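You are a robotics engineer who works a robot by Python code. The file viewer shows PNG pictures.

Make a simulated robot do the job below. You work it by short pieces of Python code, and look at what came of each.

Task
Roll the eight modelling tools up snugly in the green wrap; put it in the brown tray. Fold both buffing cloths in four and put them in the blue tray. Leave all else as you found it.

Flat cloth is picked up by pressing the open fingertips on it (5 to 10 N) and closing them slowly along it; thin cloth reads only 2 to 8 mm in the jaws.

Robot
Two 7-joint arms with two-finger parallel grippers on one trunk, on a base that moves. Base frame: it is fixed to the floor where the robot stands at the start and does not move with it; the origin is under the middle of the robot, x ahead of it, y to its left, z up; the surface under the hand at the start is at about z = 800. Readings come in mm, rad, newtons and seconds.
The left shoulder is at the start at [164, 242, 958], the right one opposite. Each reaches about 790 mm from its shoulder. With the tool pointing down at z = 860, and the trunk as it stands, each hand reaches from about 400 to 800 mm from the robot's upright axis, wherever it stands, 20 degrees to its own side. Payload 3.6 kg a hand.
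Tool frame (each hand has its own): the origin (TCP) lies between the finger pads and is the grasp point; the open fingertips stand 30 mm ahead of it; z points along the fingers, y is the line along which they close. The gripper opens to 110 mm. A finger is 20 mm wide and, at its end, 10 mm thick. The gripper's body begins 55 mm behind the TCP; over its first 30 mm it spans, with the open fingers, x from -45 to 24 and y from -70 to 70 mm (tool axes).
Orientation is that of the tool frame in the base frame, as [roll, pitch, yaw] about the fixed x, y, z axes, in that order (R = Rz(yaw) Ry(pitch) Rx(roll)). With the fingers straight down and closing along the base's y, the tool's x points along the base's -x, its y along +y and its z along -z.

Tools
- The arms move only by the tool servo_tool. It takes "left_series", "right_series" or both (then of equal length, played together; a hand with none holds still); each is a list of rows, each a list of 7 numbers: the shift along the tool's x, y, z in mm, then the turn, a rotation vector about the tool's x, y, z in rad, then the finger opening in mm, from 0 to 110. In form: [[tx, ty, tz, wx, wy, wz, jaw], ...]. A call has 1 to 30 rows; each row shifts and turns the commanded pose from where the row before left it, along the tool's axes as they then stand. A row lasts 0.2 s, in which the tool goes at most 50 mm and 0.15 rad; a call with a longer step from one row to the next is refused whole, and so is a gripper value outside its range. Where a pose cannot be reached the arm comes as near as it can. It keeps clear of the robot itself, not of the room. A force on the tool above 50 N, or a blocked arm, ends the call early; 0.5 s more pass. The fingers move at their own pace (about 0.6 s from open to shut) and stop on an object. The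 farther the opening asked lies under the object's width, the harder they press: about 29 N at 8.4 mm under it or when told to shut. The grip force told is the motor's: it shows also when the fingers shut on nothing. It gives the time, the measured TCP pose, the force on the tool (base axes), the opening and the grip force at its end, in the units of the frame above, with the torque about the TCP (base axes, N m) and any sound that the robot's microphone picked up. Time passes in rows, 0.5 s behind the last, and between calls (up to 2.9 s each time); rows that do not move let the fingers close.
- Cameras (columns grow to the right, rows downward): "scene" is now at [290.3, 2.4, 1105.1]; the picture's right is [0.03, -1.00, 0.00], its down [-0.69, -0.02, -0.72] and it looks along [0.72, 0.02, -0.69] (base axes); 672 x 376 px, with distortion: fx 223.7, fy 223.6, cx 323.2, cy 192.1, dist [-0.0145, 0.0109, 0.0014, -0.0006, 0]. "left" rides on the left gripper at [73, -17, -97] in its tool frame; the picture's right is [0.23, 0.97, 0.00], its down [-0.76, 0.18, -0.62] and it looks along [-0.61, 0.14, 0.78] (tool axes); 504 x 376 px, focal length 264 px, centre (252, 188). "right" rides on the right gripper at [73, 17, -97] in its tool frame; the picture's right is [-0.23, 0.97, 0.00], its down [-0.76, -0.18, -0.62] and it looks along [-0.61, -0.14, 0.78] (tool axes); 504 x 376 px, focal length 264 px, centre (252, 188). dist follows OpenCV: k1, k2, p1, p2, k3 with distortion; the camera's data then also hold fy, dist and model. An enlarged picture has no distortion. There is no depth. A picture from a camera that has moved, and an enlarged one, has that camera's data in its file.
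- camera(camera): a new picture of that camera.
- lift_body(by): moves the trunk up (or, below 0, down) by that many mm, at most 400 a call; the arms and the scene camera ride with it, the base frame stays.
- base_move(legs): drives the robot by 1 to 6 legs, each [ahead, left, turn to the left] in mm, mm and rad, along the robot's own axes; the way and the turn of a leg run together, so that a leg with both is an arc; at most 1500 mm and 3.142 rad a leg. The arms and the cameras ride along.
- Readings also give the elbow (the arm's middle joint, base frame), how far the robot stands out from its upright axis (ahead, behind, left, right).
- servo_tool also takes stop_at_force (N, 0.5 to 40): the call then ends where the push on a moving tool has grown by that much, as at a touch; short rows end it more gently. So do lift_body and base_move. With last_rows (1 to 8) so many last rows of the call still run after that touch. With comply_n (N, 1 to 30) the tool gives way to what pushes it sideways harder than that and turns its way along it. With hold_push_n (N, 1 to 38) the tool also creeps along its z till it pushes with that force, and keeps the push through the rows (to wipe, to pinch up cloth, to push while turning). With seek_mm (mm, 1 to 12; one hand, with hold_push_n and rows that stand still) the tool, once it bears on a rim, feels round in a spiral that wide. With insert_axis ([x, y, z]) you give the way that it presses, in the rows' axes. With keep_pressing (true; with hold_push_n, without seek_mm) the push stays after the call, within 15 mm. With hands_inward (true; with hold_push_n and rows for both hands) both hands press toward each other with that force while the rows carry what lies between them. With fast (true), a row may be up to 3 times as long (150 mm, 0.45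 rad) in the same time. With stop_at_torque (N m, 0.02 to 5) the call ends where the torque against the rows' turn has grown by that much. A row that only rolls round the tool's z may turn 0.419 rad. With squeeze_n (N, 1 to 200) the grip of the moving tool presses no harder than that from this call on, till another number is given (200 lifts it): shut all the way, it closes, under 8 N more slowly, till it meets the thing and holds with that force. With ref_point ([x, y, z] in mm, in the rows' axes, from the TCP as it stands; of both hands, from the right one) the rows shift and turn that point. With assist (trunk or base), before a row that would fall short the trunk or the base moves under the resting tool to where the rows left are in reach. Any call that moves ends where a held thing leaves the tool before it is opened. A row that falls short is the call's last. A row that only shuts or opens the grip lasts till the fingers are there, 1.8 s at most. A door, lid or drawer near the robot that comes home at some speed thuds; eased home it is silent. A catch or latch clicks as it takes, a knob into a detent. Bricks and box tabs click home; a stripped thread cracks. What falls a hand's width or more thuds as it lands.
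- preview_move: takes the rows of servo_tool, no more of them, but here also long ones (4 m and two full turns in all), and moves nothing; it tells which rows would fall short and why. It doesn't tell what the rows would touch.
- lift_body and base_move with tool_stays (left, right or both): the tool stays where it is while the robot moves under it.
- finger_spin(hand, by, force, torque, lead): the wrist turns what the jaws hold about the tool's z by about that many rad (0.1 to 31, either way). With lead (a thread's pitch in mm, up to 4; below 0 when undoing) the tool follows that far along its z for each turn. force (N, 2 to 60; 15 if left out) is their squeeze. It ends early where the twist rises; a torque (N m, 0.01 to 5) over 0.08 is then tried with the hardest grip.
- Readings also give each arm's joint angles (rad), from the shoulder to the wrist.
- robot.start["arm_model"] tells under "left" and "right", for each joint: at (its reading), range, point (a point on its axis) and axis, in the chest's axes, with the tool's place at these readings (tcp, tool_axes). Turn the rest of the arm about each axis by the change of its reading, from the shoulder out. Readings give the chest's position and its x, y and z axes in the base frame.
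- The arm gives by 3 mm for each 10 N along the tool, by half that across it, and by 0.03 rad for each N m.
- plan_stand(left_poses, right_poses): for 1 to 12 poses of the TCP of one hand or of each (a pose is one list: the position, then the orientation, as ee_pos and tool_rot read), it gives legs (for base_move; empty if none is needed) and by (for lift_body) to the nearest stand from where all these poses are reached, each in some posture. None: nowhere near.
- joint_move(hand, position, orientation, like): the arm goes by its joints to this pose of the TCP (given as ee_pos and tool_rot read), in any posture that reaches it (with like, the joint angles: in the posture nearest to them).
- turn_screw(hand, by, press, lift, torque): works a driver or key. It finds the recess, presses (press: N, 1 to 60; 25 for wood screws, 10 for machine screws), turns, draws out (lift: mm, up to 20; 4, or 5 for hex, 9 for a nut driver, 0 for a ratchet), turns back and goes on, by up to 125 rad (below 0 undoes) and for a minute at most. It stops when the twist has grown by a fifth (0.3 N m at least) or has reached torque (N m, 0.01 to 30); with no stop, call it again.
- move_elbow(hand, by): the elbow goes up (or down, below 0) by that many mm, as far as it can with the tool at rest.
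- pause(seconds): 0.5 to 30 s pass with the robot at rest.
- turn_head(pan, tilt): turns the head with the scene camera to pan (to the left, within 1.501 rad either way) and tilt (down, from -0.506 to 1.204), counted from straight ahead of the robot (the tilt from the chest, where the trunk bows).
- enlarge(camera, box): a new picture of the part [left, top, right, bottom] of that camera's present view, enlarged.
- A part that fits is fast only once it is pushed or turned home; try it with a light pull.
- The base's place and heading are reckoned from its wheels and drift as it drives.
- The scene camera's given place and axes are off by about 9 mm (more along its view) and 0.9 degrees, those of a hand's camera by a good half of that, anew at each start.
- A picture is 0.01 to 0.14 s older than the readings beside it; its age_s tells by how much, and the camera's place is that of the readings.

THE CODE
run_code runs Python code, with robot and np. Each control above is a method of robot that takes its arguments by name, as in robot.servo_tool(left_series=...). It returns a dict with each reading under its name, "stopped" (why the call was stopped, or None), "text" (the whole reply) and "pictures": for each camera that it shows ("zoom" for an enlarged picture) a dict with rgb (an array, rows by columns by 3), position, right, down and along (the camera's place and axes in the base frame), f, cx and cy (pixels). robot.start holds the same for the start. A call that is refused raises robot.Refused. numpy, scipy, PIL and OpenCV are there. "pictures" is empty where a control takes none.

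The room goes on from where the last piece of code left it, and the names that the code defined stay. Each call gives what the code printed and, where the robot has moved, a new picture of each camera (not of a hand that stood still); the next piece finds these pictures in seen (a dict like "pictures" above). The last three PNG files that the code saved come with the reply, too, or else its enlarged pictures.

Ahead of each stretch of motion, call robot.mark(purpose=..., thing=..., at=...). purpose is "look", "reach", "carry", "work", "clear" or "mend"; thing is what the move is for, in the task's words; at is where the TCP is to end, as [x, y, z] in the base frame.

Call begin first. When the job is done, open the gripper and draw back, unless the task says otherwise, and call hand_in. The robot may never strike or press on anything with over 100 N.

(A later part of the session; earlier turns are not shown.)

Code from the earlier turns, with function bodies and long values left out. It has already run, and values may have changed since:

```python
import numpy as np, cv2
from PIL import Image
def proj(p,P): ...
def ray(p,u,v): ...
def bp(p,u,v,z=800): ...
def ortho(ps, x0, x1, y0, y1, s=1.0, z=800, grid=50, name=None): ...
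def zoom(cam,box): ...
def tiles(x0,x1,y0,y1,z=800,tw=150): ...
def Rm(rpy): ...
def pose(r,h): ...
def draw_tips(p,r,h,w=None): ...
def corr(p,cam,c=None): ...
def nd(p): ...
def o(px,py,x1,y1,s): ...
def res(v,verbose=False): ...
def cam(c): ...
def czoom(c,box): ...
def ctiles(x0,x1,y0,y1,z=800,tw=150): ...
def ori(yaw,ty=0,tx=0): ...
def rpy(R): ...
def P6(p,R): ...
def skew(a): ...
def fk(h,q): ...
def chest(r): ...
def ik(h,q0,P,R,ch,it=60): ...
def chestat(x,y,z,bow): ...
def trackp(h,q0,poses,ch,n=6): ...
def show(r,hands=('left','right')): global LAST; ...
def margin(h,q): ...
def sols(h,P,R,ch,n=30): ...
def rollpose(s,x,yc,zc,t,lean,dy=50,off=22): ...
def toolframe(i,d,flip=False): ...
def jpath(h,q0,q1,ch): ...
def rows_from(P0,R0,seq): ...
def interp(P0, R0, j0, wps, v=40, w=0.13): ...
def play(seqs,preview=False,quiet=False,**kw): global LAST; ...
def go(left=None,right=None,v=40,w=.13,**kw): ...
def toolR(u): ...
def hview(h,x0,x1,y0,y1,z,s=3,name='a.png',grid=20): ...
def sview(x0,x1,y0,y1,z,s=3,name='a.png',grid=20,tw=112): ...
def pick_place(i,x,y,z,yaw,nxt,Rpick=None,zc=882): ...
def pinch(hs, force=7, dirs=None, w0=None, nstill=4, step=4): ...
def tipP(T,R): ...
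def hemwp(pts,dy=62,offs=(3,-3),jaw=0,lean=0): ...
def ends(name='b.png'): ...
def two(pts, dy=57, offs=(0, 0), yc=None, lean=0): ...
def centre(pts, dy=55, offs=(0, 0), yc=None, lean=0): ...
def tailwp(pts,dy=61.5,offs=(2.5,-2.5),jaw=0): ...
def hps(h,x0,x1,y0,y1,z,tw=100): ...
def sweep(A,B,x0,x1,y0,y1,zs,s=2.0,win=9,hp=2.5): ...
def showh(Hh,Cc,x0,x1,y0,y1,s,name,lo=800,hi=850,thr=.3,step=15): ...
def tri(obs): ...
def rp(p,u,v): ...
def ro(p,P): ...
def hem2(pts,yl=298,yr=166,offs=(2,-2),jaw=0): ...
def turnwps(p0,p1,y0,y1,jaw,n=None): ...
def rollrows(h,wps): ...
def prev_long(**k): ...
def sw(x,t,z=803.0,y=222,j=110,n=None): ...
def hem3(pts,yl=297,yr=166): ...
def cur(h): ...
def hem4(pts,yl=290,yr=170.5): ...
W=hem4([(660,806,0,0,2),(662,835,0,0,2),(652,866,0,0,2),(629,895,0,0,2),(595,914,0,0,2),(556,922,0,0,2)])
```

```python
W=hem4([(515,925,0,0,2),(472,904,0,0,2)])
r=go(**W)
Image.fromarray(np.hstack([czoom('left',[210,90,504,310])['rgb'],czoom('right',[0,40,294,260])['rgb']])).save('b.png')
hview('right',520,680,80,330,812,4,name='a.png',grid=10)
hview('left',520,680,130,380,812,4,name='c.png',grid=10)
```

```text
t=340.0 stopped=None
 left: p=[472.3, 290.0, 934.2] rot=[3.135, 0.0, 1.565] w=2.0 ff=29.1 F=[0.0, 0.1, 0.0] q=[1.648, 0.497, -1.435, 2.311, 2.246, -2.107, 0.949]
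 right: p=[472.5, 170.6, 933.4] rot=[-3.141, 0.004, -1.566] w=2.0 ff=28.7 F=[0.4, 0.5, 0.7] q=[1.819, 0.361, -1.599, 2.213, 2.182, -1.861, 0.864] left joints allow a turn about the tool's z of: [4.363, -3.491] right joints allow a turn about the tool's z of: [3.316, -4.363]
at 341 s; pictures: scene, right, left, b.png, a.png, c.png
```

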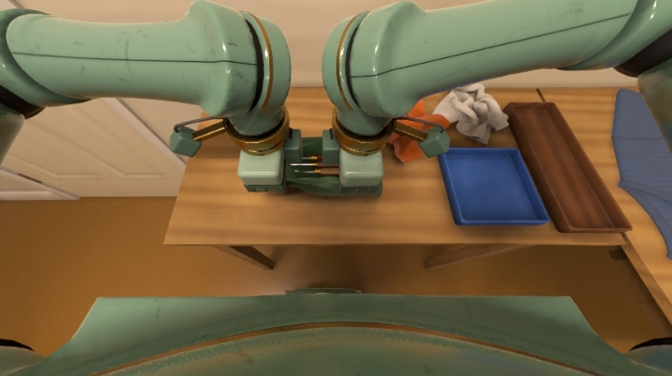

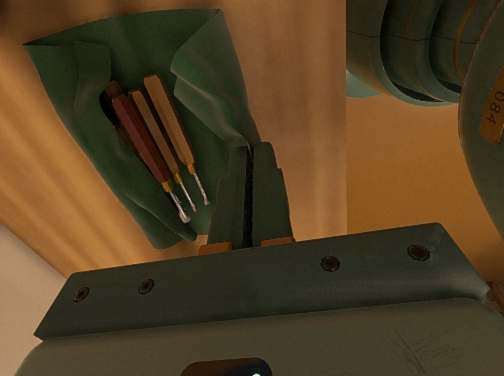

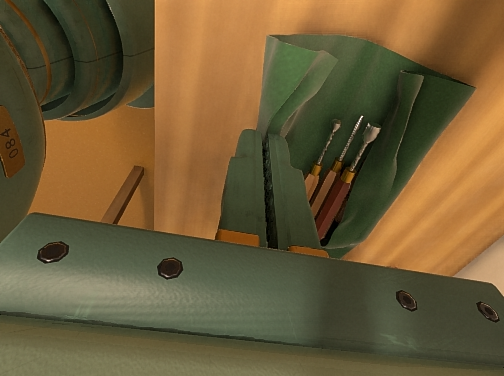

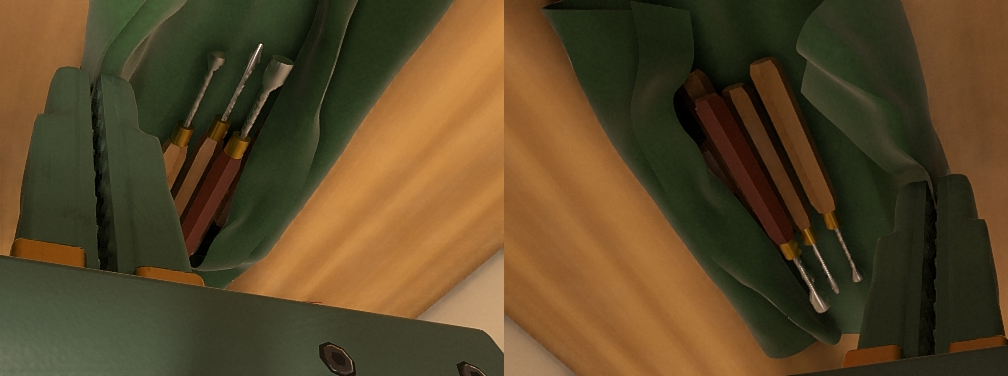

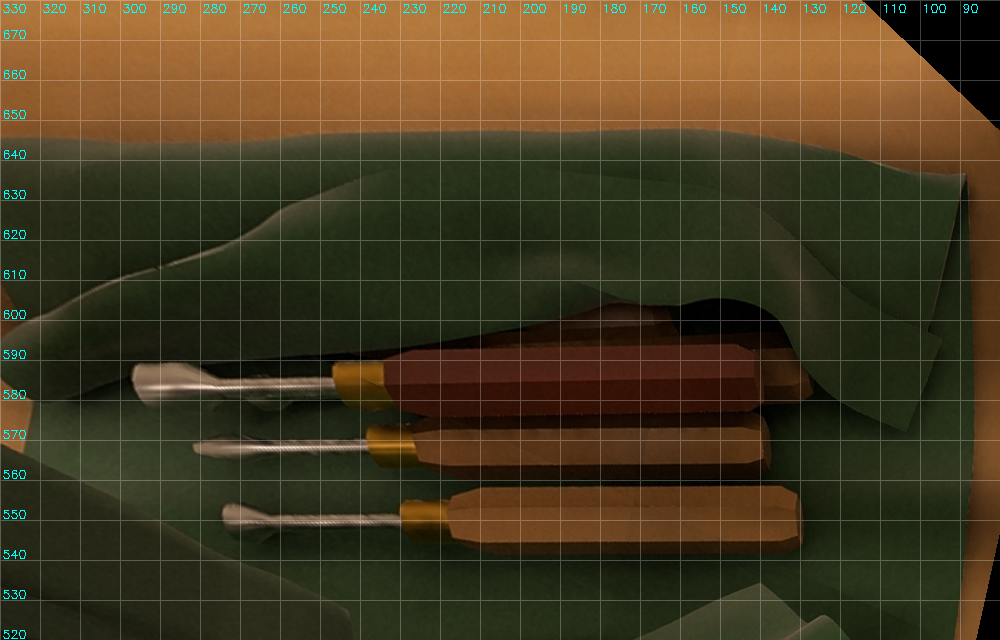

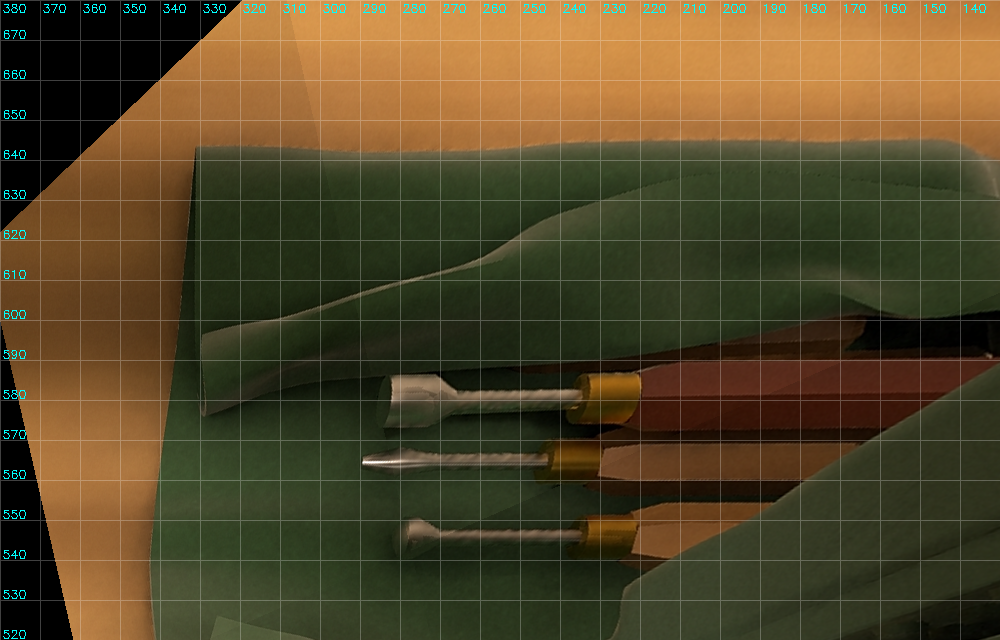

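```python
robot.mark(purpose='mend',thing='green wrap',at=[590,215,860])
W=hem4([(440,868,0,0,2),(428,830,0,0,2),(444,807,0,0,2),(440,807,0,18,2),(418,807,0,20,2),(425,840,0,26,2)])
W['left']+=[([510,305,885],ori(90),34,3),([588,316,868],ori(90),34,3)]
W['right']+=[([510,135,885],ori(-90),34,3),([588,112,868],ori(-90),34,3)]
go(**W,preview=True)
```

```text
every row is in reach
at 341 s; pictures: scene
```

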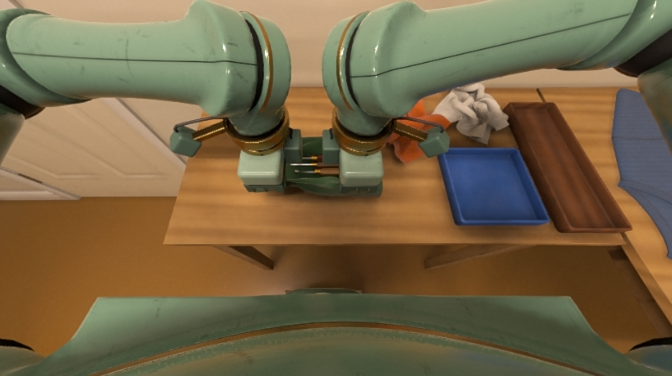

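```python
r=go(**W)
Image.fromarray(np.hstack([czoom('left',[130,60,400,262])['rgb'],czoom('right',[104,60,374,262])['rgb']])).save('b.png')
sview(380,700,50,390,808,3,name='a.png')
```

```text
t=345.2 stopped=None
 left: p=[587.5, 316.3, 868.0] rot=[-3.14, 0.01, 1.571] w=33.8 ff=0.1 F=[-0.2, 0.1, 0.0] q=[1.405, 0.541, -1.328, 1.911, 2.007, -2.108, 0.463]
 right: p=[587.6, 111.7, 868.3] rot=[-3.14, 0.003, -1.574] w=34.0 ff=0.0 F=[0.3, 0.4, 0.5] q=[1.614, 0.531, -1.58, 1.894, 1.99, -1.847, 0.382] left joints allow a turn about the tool's z of: [3.84, -2.793] right joints allow a turn about the tool's z of: [3.142, -3.84]
at 345 s; pictures: scene, right, left, b.png, a.png
```

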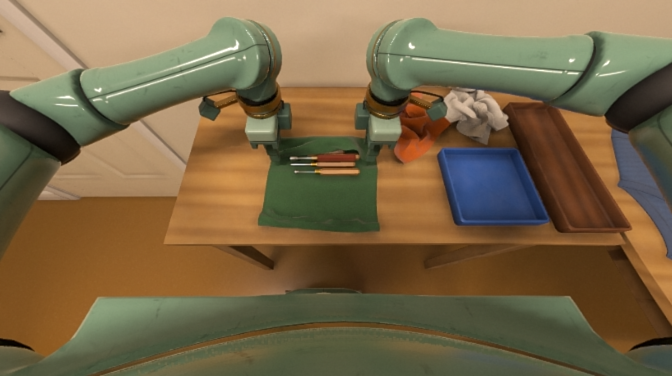

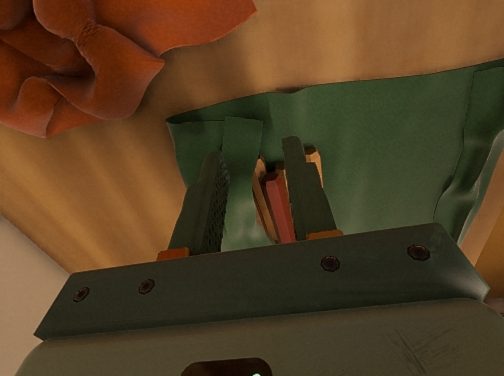

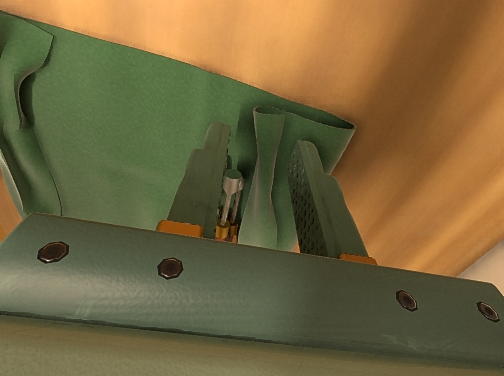

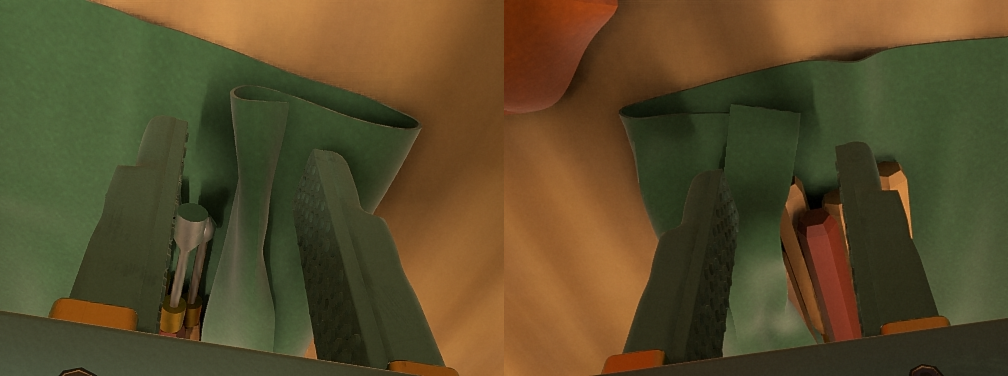

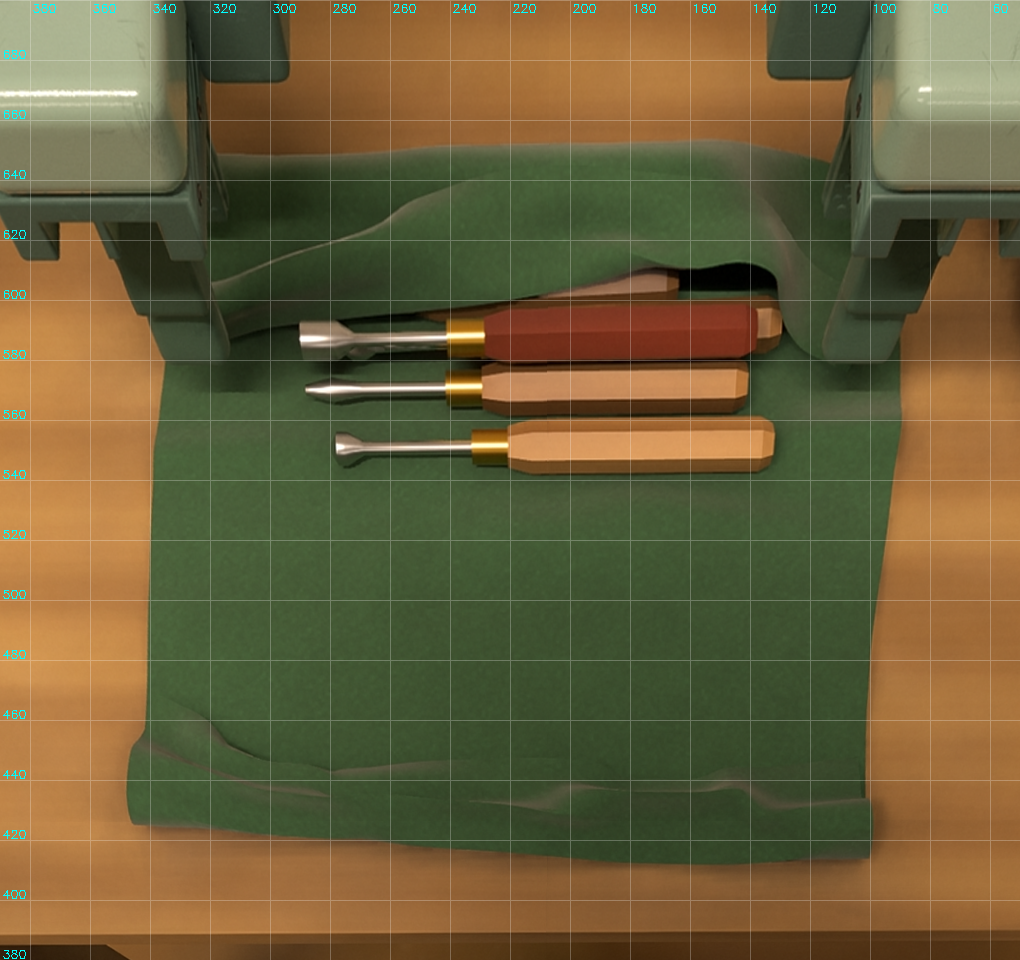

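```python
zl=czoom('left',[190,90,330,250]); zr=czoom('right',[190,90,330,250])
Image.fromarray(np.hstack([zl['rgb'],zr['rgb']])).save('b.png')
sview(540,670,90,350,822,4,name='a.png',grid=10,tw=60)
hview('left',540,670,200,360,815,5,name='c.png',grid=10)
```

```text
at 345 s; pictures: b.png, a.png, c.png
```

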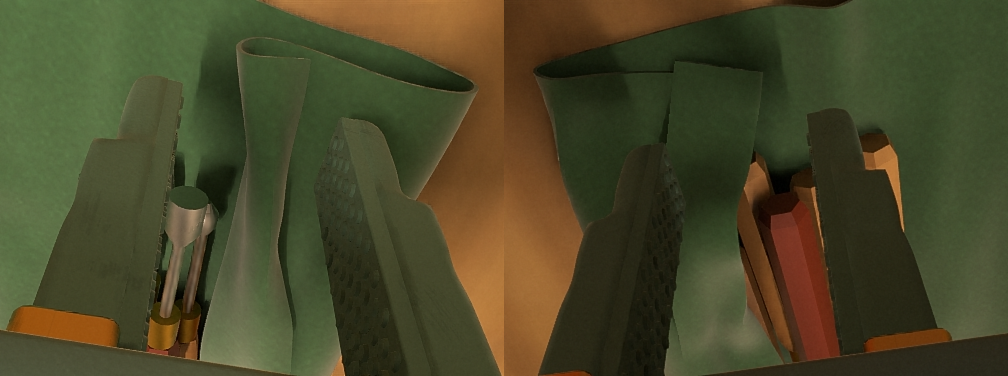

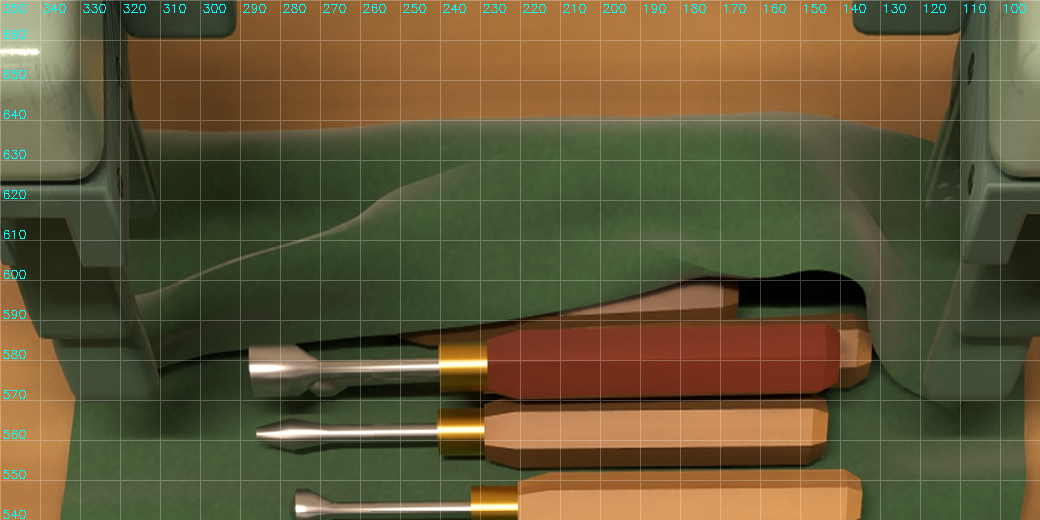

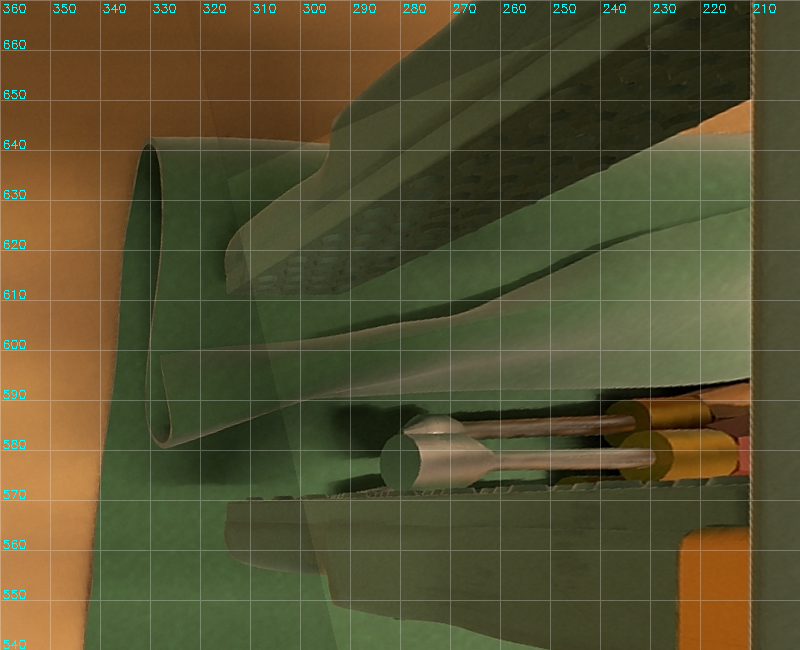

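```python
robot.mark(purpose='mend',thing='green wrap',at=[528,217,835])
r=go(left=[([615,324,856],ori(90),4,2),([620,324,836.3],ori(90),4,3),([590,324,836.3],ori(90),4,3),([528,324,836.3],ori(90),4,6)],
     right=[([612,110,856],ori(-90),4,2),([618,110,835],ori(-90),4,3),([588,110,835],ori(-90),4,3),([528,110,835],ori(-90),4,6)])
Image.fromarray(np.hstack([czoom('left',[190,60,460,262])['rgb'],czoom('right',[44,60,314,262])['rgb']])).save('b.png')
sview(400,700,50,390,812,3,name='a.png')
```

```text
t=348.5 stopped=None
 left: p=[528.5, 323.9, 836.0] rot=[-3.139, -0.005, 1.572] w=4.0 ff=0.1 F=[-0.2, 0.0, 0.1] q=[1.321, 0.606, -1.395, 2.115, 1.909, -2.082, 0.595]
 right: p=[528.2, 109.6, 834.4] rot=[-3.14, 0.005, -1.574] w=3.2 ff=0.2 F=[-0.5, -0.3, 0.7] q=[1.532, 0.574, -1.634, 2.098, 1.857, -1.815, 0.539] left joints allow a turn about the tool's z of: [3.84, -2.443] right joints allow a turn about the tool's z of: [2.618, -3.665]
at 349 s; pictures: scene, right, left, b.png, a.png
```

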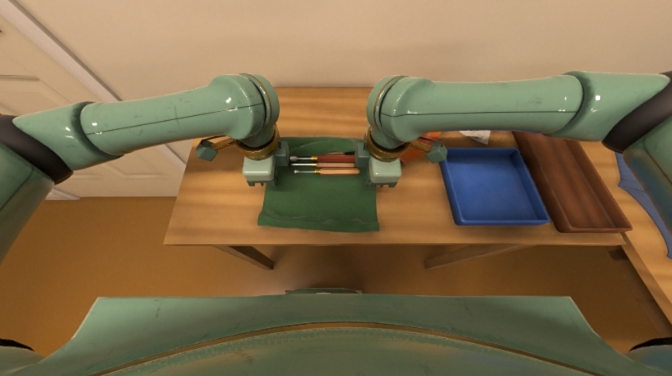

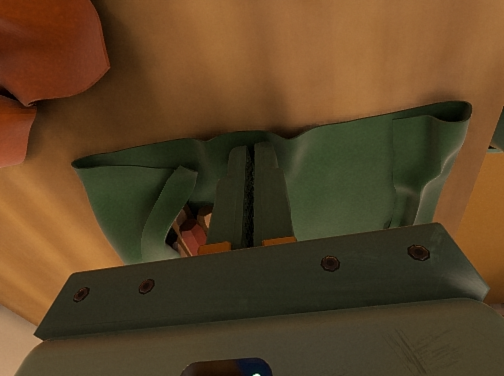

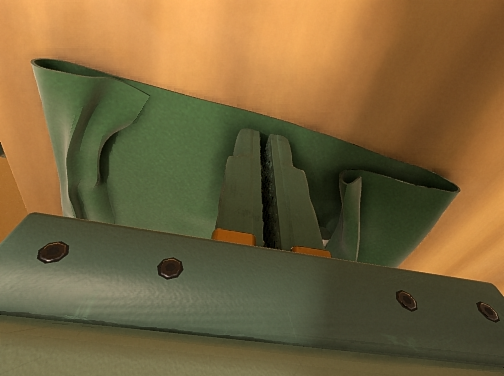

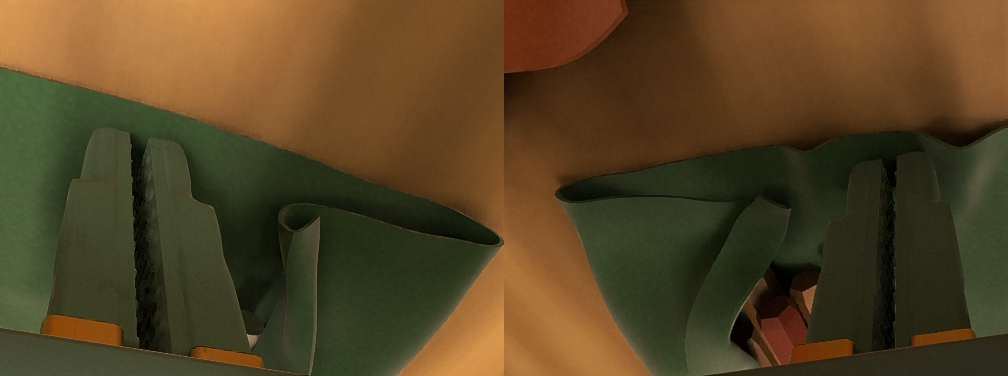

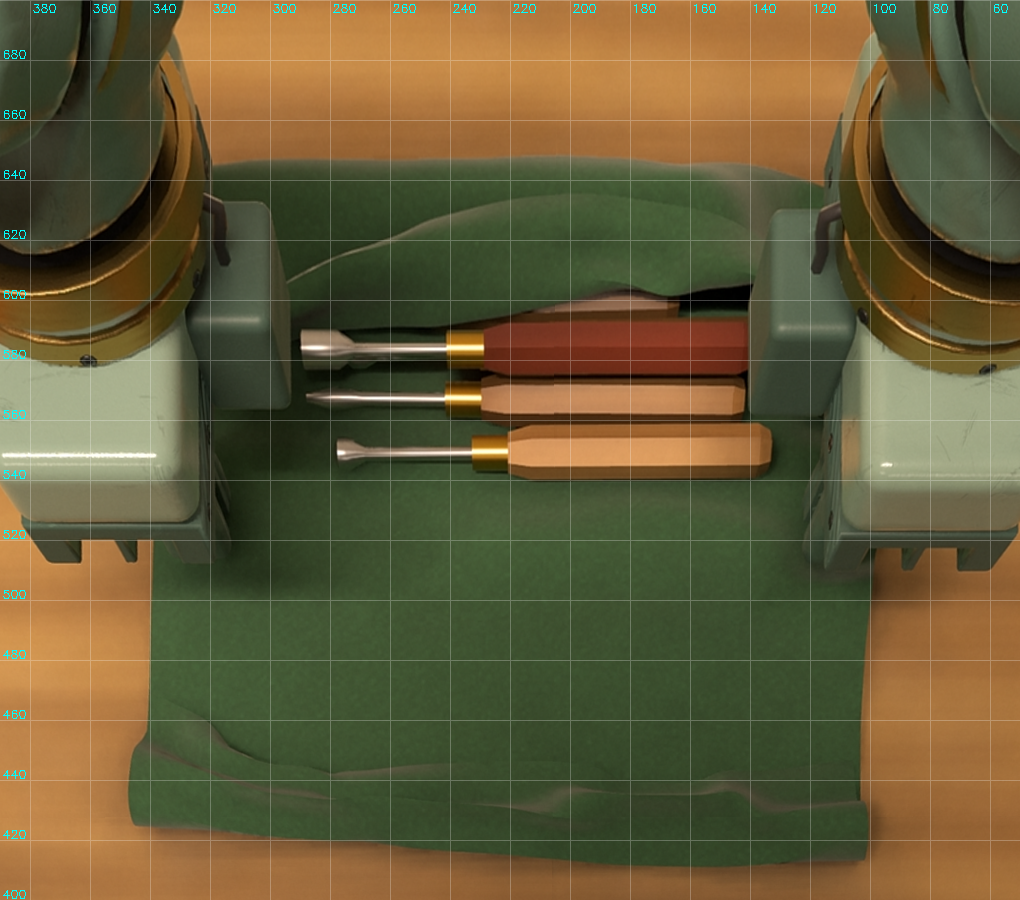

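```python
hview('left',540,660,270,370,812,5,name='a.png',grid=10); A=np.array(Image.open('a.png'))
hview('right',540,660,70,170,812,5,name='a.png',grid=10); B=np.array(Image.open('a.png'))
Image.fromarray(np.hstack([A,B])).save('a.png')
print(cam('left')['position'],cam('right')['position'])
```

```text
[507.632 390.442 928.862] [510.295  26.936 935.978]
at 349 s; pictures: a.png
```

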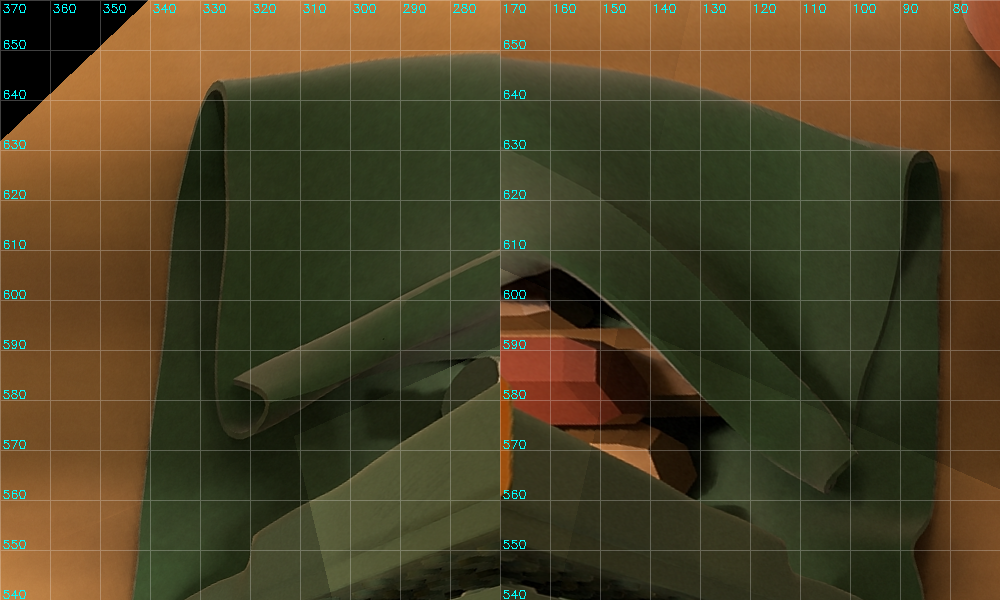

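```python
robot.mark(purpose='mend',thing='green wrap',at=[577,216,837])
r=go(left=[([540,323,858],ori(90),24,2),([577,321,860],ori(90),32,2),([578,321,838.5],ori(90),32,3)],
     right=[([540,110,857],ori(-90),24,2),([576,111,859],ori(-90),36,2),([577,111,836],ori(-90),36,3)])
A=np.hstack([czoom('left',[150,50,390,230])['rgb'],czoom('right',[124,50,364,230])['rgb']])
Image.fromarray(A).save('a.png')
```

```text
t=350.4 stopped=None
 left: p=[578.2, 320.8, 838.7] rot=[3.14, 0.0, 1.571] w=31.6 ff=0.1 F=[-0.2, 0.1, 0.1] q=[1.319, 0.552, -1.326, 1.929, 1.913, -2.091, 0.45]
 right: p=[577.1, 111.8, 836.0] rot=[3.14, -0.002, -1.567] w=36.4 ff=0.1 F=[-0.5, -0.2, 0.4] q=[1.538, 0.531, -1.595, 1.906, 1.895, -1.817, 0.382] left joints allow a turn about the tool's z of: [3.665, -2.618] right joints allow a turn about the tool's z of: [2.793, -3.665]
at 350 s; pictures: scene, right, left, a.png
```

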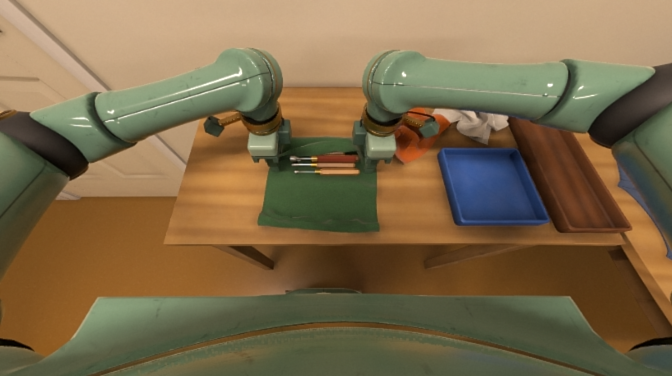

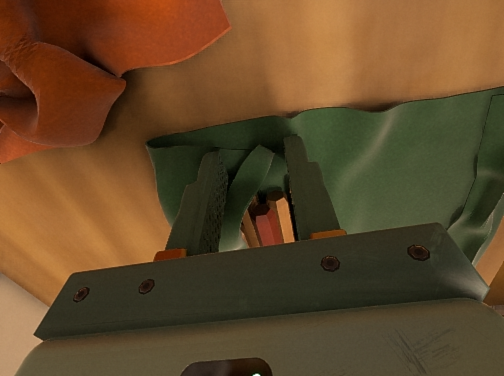

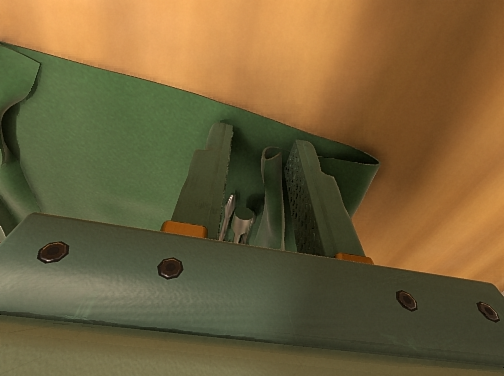

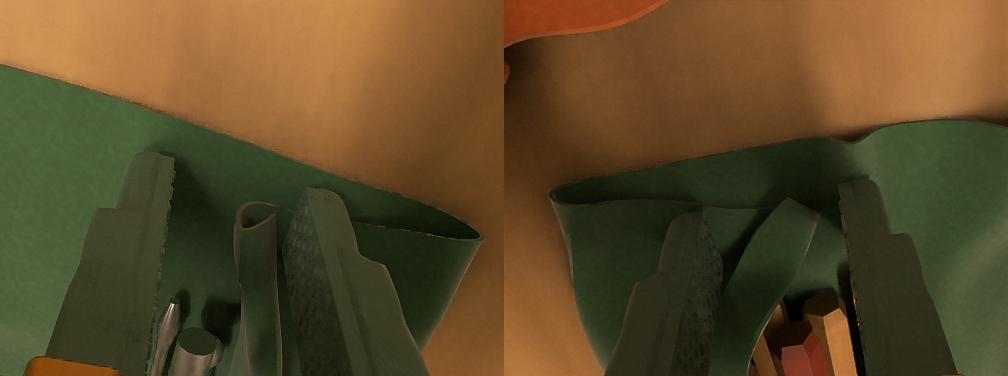

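```python
r=go(left=[([580,321,837.5],ori(90),0,5),(None,None,0,2)],right=[([576,112,835.5],ori(-90),0,5),(None,None,0,2)])
if r['left_width']>1 and r['right_width']>1:
    robot.mark(purpose='mend',thing='green wrap',at=[535,216,855])
    def hem5(pts): return {h:[(tipP([x+ox,yc+s*dy,z+.7*s],ori(90*s,t)),ori(90*s,t),j,n) for x,z,t,j,n,dy in pts] for h,s,ox,yc in(('left',1,2,216.5),('right',-1,-2,216.5))}
    r=go(**hem5([(579,832,-5,0,3,105),(565,838,-15,0,2,106),(548,832,-25,0,3,107)]))
    Image.fromarray(np.hstack([czoom('left',[150,40,420,242])['rgb'],czoom('right',[84,40,354,242])['rgb']])).save('b.png')
    sview(480,700,50,390,818,3,name='a.png')
```

```text
t=353.3 stopped=None
 left: p=[580.3, 320.6, 837.5] rot=[-3.14, 0.0, 1.571] w=2.4 ff=29.0 F=[0.0, 0.2, 0.0] q=[1.318, 0.548, -1.326, 1.918, 1.911, -2.089, 0.44]
 right: p=[575.9, 111.7, 835.8] rot=[3.138, -0.002, -1.567] w=2.2 ff=24.1 F=[-0.4, 0.1, 0.4] q=[1.538, 0.531, -1.597, 1.909, 1.897, -1.817, 0.382] left joints allow a turn about the tool's z of: [3.665, -2.618] right joints allow a turn about the tool's z of: [2.793, -3.84]
t=355.3 stopped=None
 left: p=[536.7, 323.2, 860.1] rot=[2.705, 0.0, 1.573] w=2.4 ff=28.2 F=[0.1, 0.8, -1.7] q=[1.286, 0.625, -1.445, 2.365, 1.503, -2.201, 0.813]
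 right: p=[532.8, 109.5, 858.1] rot=[-2.705, 0.0, -1.567] w=2.2 ff=23.9 F=[-0.2, 0.3, 0.6] q=[1.576, 0.567, -1.744, 2.349, 1.463, -1.953, 0.88] left joints allow a turn about the tool's z of: [3.84, -2.094] right joints allow a turn about the tool's z of: [2.094, -3.84]
at 355 s; pictures: scene, right, left, b.png, a.png
```

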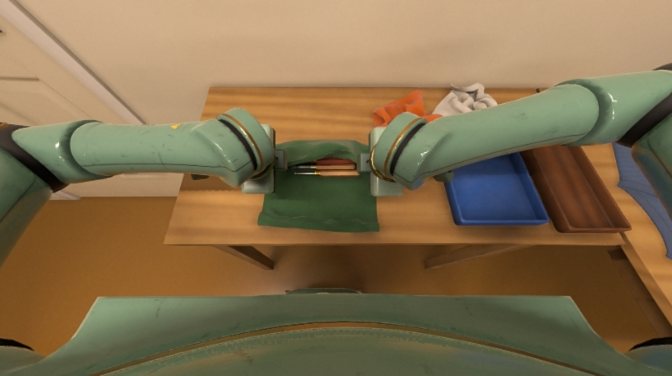

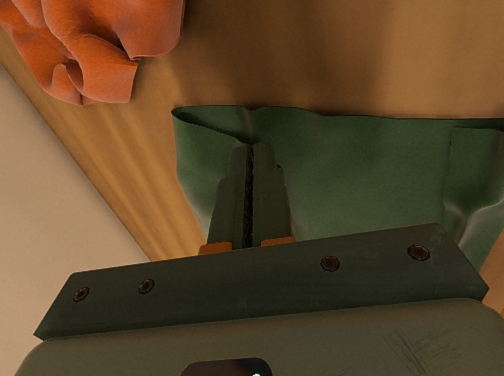

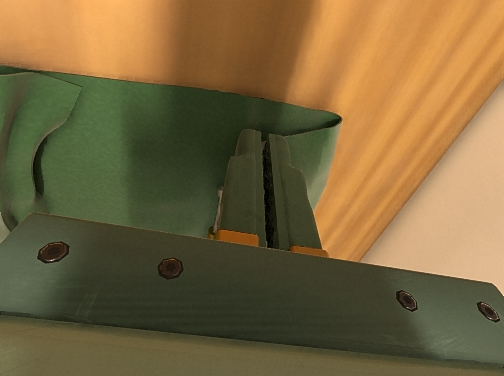

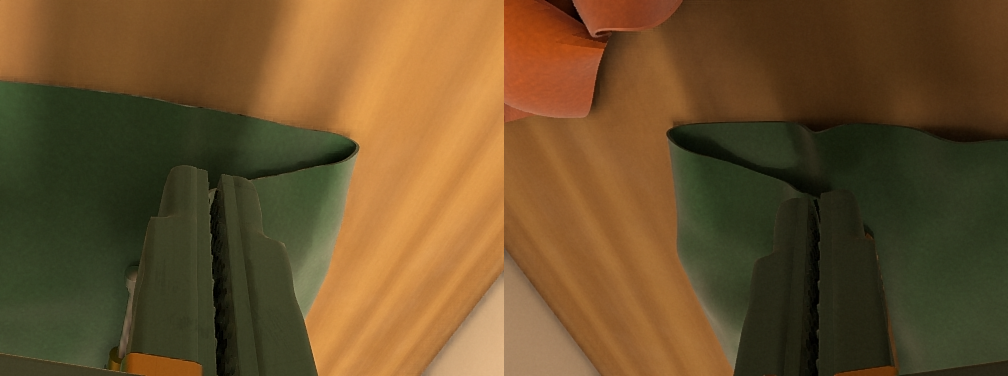

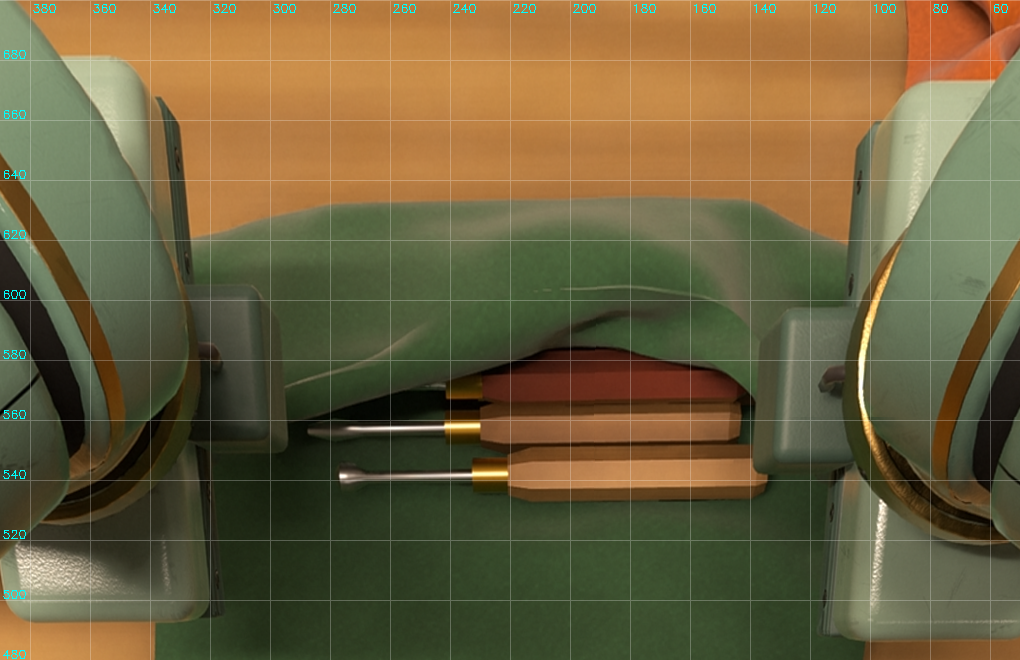

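```python
r=go(**hem5([(548,842,-28,0,2,111),(535,838,-32,0,2,113),(524,828,-36,0,2,113)]))
Image.fromarray(np.hstack([czoom('left',[150,40,420,242])['rgb'],czoom('right',[84,40,354,242])['rgb']])).save('b.png')
sview(480,700,50,390,818,3,name='a.png')
```

```text
t=357.0 stopped=None
 left: p=[508.1, 329.7, 852.1] rot=[2.513, -0.002, 1.57] w=2.4 ff=28.6 F=[0.2, 1.0, -2.1] q=[1.211, 0.634, -1.588, 2.512, 1.257, -2.356, 1.004]
 right: p=[504.8, 104.4, 851.7] rot=[-2.51, 0.0, -1.578] w=2.2 ff=24.9 F=[-0.4, 0.1, 0.7] q=[1.524, 0.524, -1.883, 2.491, 1.297, -2.208, 1.203] left joints allow a turn about the tool's z of: [4.538, -3.316] right joints allow a turn about the tool's z of: [3.316, -4.538]
at 357 s; pictures: scene, right, left, b.png, a.png
```

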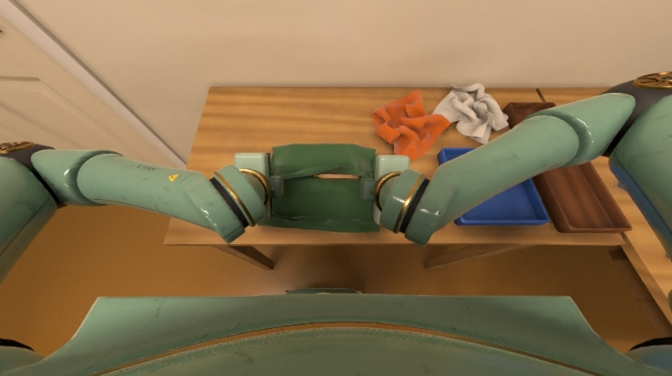

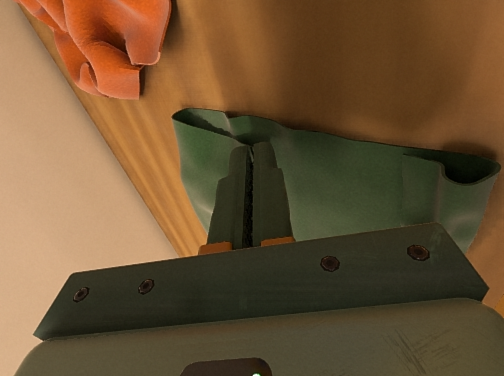

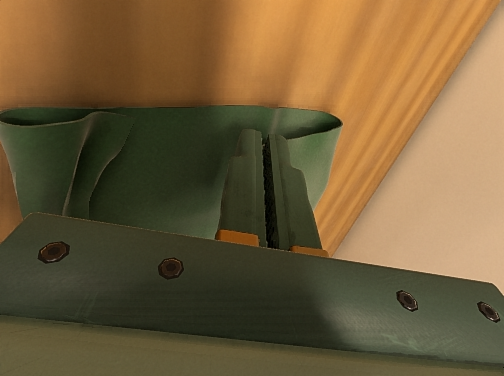

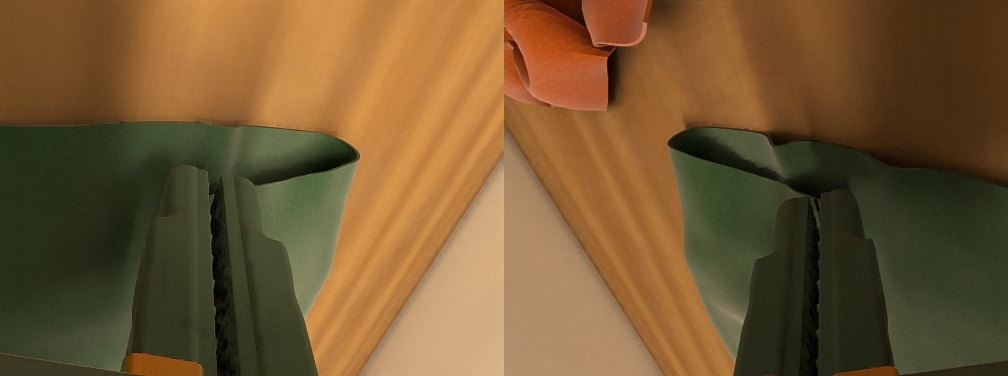

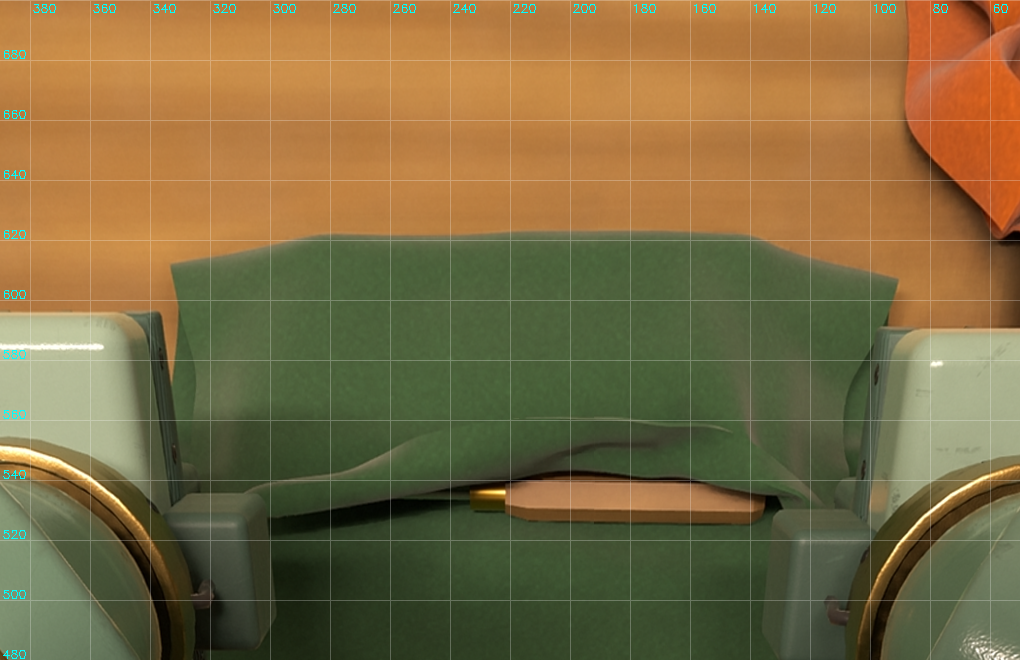

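```python
r=go(**hem5([(519,826,-30,0,2,116),(516,815,-18,0,2,117),(518,806.5,-8,0,2,117),(518,806.5,-8,0,2,117)]))
print(r['left_mean force'],r['right_mean force'])
Image.fromarray(np.hstack([czoom('left',[150,40,420,242])['rgb'],czoom('right',[84,40,354,242])['rgb']])).save('b.png')
sview(460,680,50,390,812,3,name='a.png')
```

```text
t=359.1 stopped=None
 left: p=[516.5, 333.1, 837.2] rot=[2.997, 0.0, 1.569] w=2.4 ff=28.9 F=[-0.1, 0.2, -0.6] q=[1.283, 0.66, -1.414, 2.269, 1.738, -2.093, 0.677]
 right: p=[512.0, 98.7, 835.4] rot=[-3.003, 0.0, -1.567] w=2.2 ff=23.9 F=[-0.3, 0.6, 0.9] q=[1.539, 0.618, -1.691, 2.257, 1.689, -1.826, 0.67] left joints allow a turn about the tool's z of: [3.84, -2.269] right joints allow a turn about the tool's z of: [2.269, -3.665]
[0.04, 0.2, -0.6] [0.06, 0.5, 0.82]
at 360 s; pictures: scene, right, left, b.png, a.png
```

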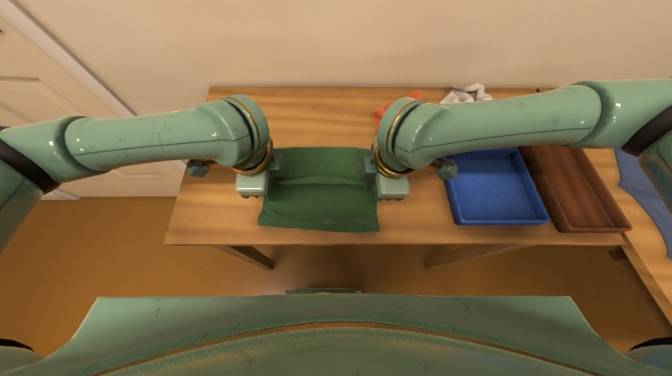

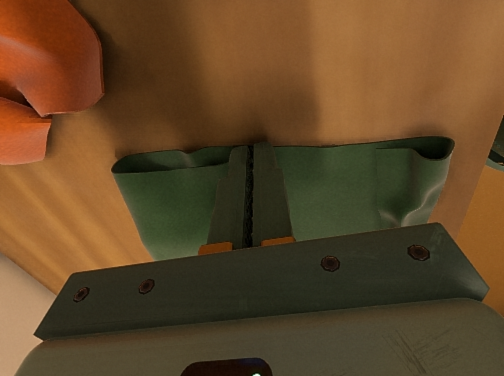

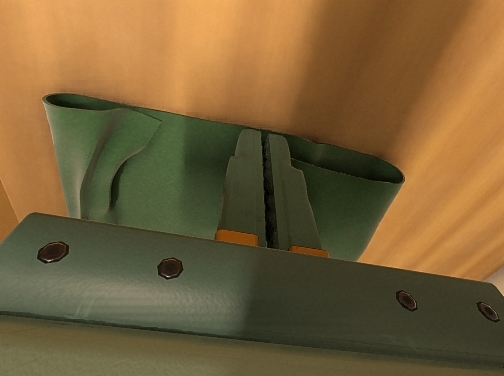

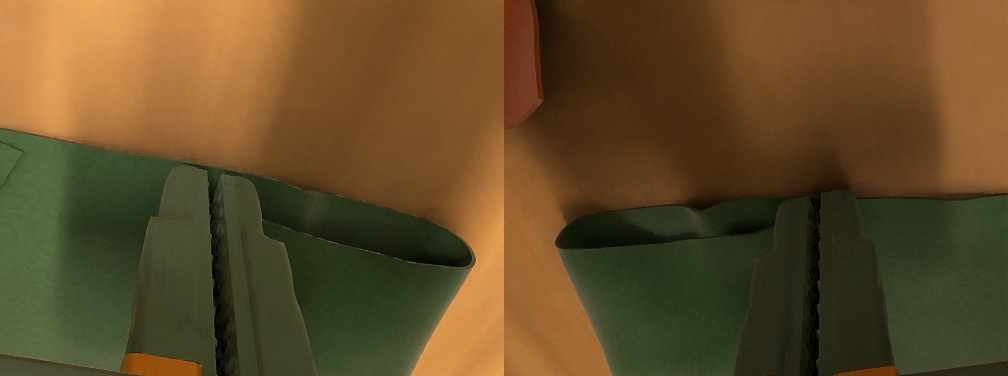

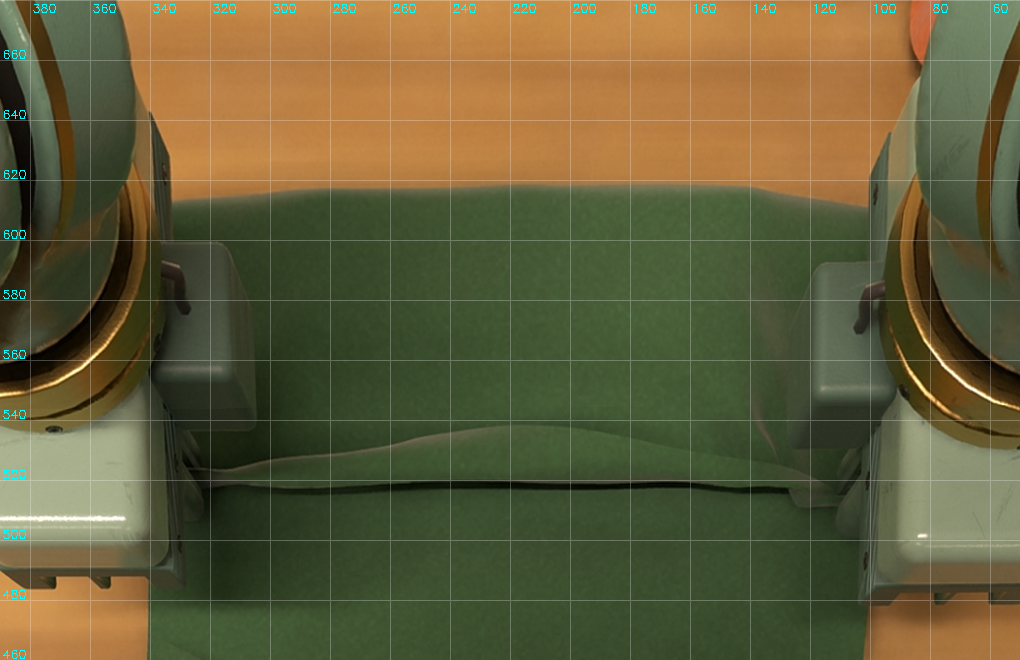

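```python
r=go(**hem5([(515,805.5,-3,0,1,119),(515,804.5,0,0,1,120.5),(515,804.5,0,0,2,120.5)]))
print(r['left_mean force'],r['right_mean force'])
sview(460,680,50,390,812,3,name='a.png')
```

```text
t=361.6 stopped=None
 left: p=[516.9, 336.8, 836.2] rot=[-3.136, 0.0, 1.569] w=2.4 ff=28.7 F=[-0.2, -1.5, 0.0] q=[1.306, 0.66, -1.395, 2.175, 1.899, -2.066, 0.59]
 right: p=[512.7, 96.9, 834.2] rot=[3.138, 0.002, -1.574] w=2.2 ff=24.3 F=[0.3, 1.8, 2.2] q=[1.545, 0.62, -1.665, 2.166, 1.845, -1.796, 0.559] left joints allow a turn about the tool's z of: [3.84, -2.443] right joints allow a turn about the tool's z of: [2.443, -3.665]
[-0.05, -1.76, 0.1] [0.32, 2.06, 2.31]
at 362 s; pictures: scene, right, left, a.png
```

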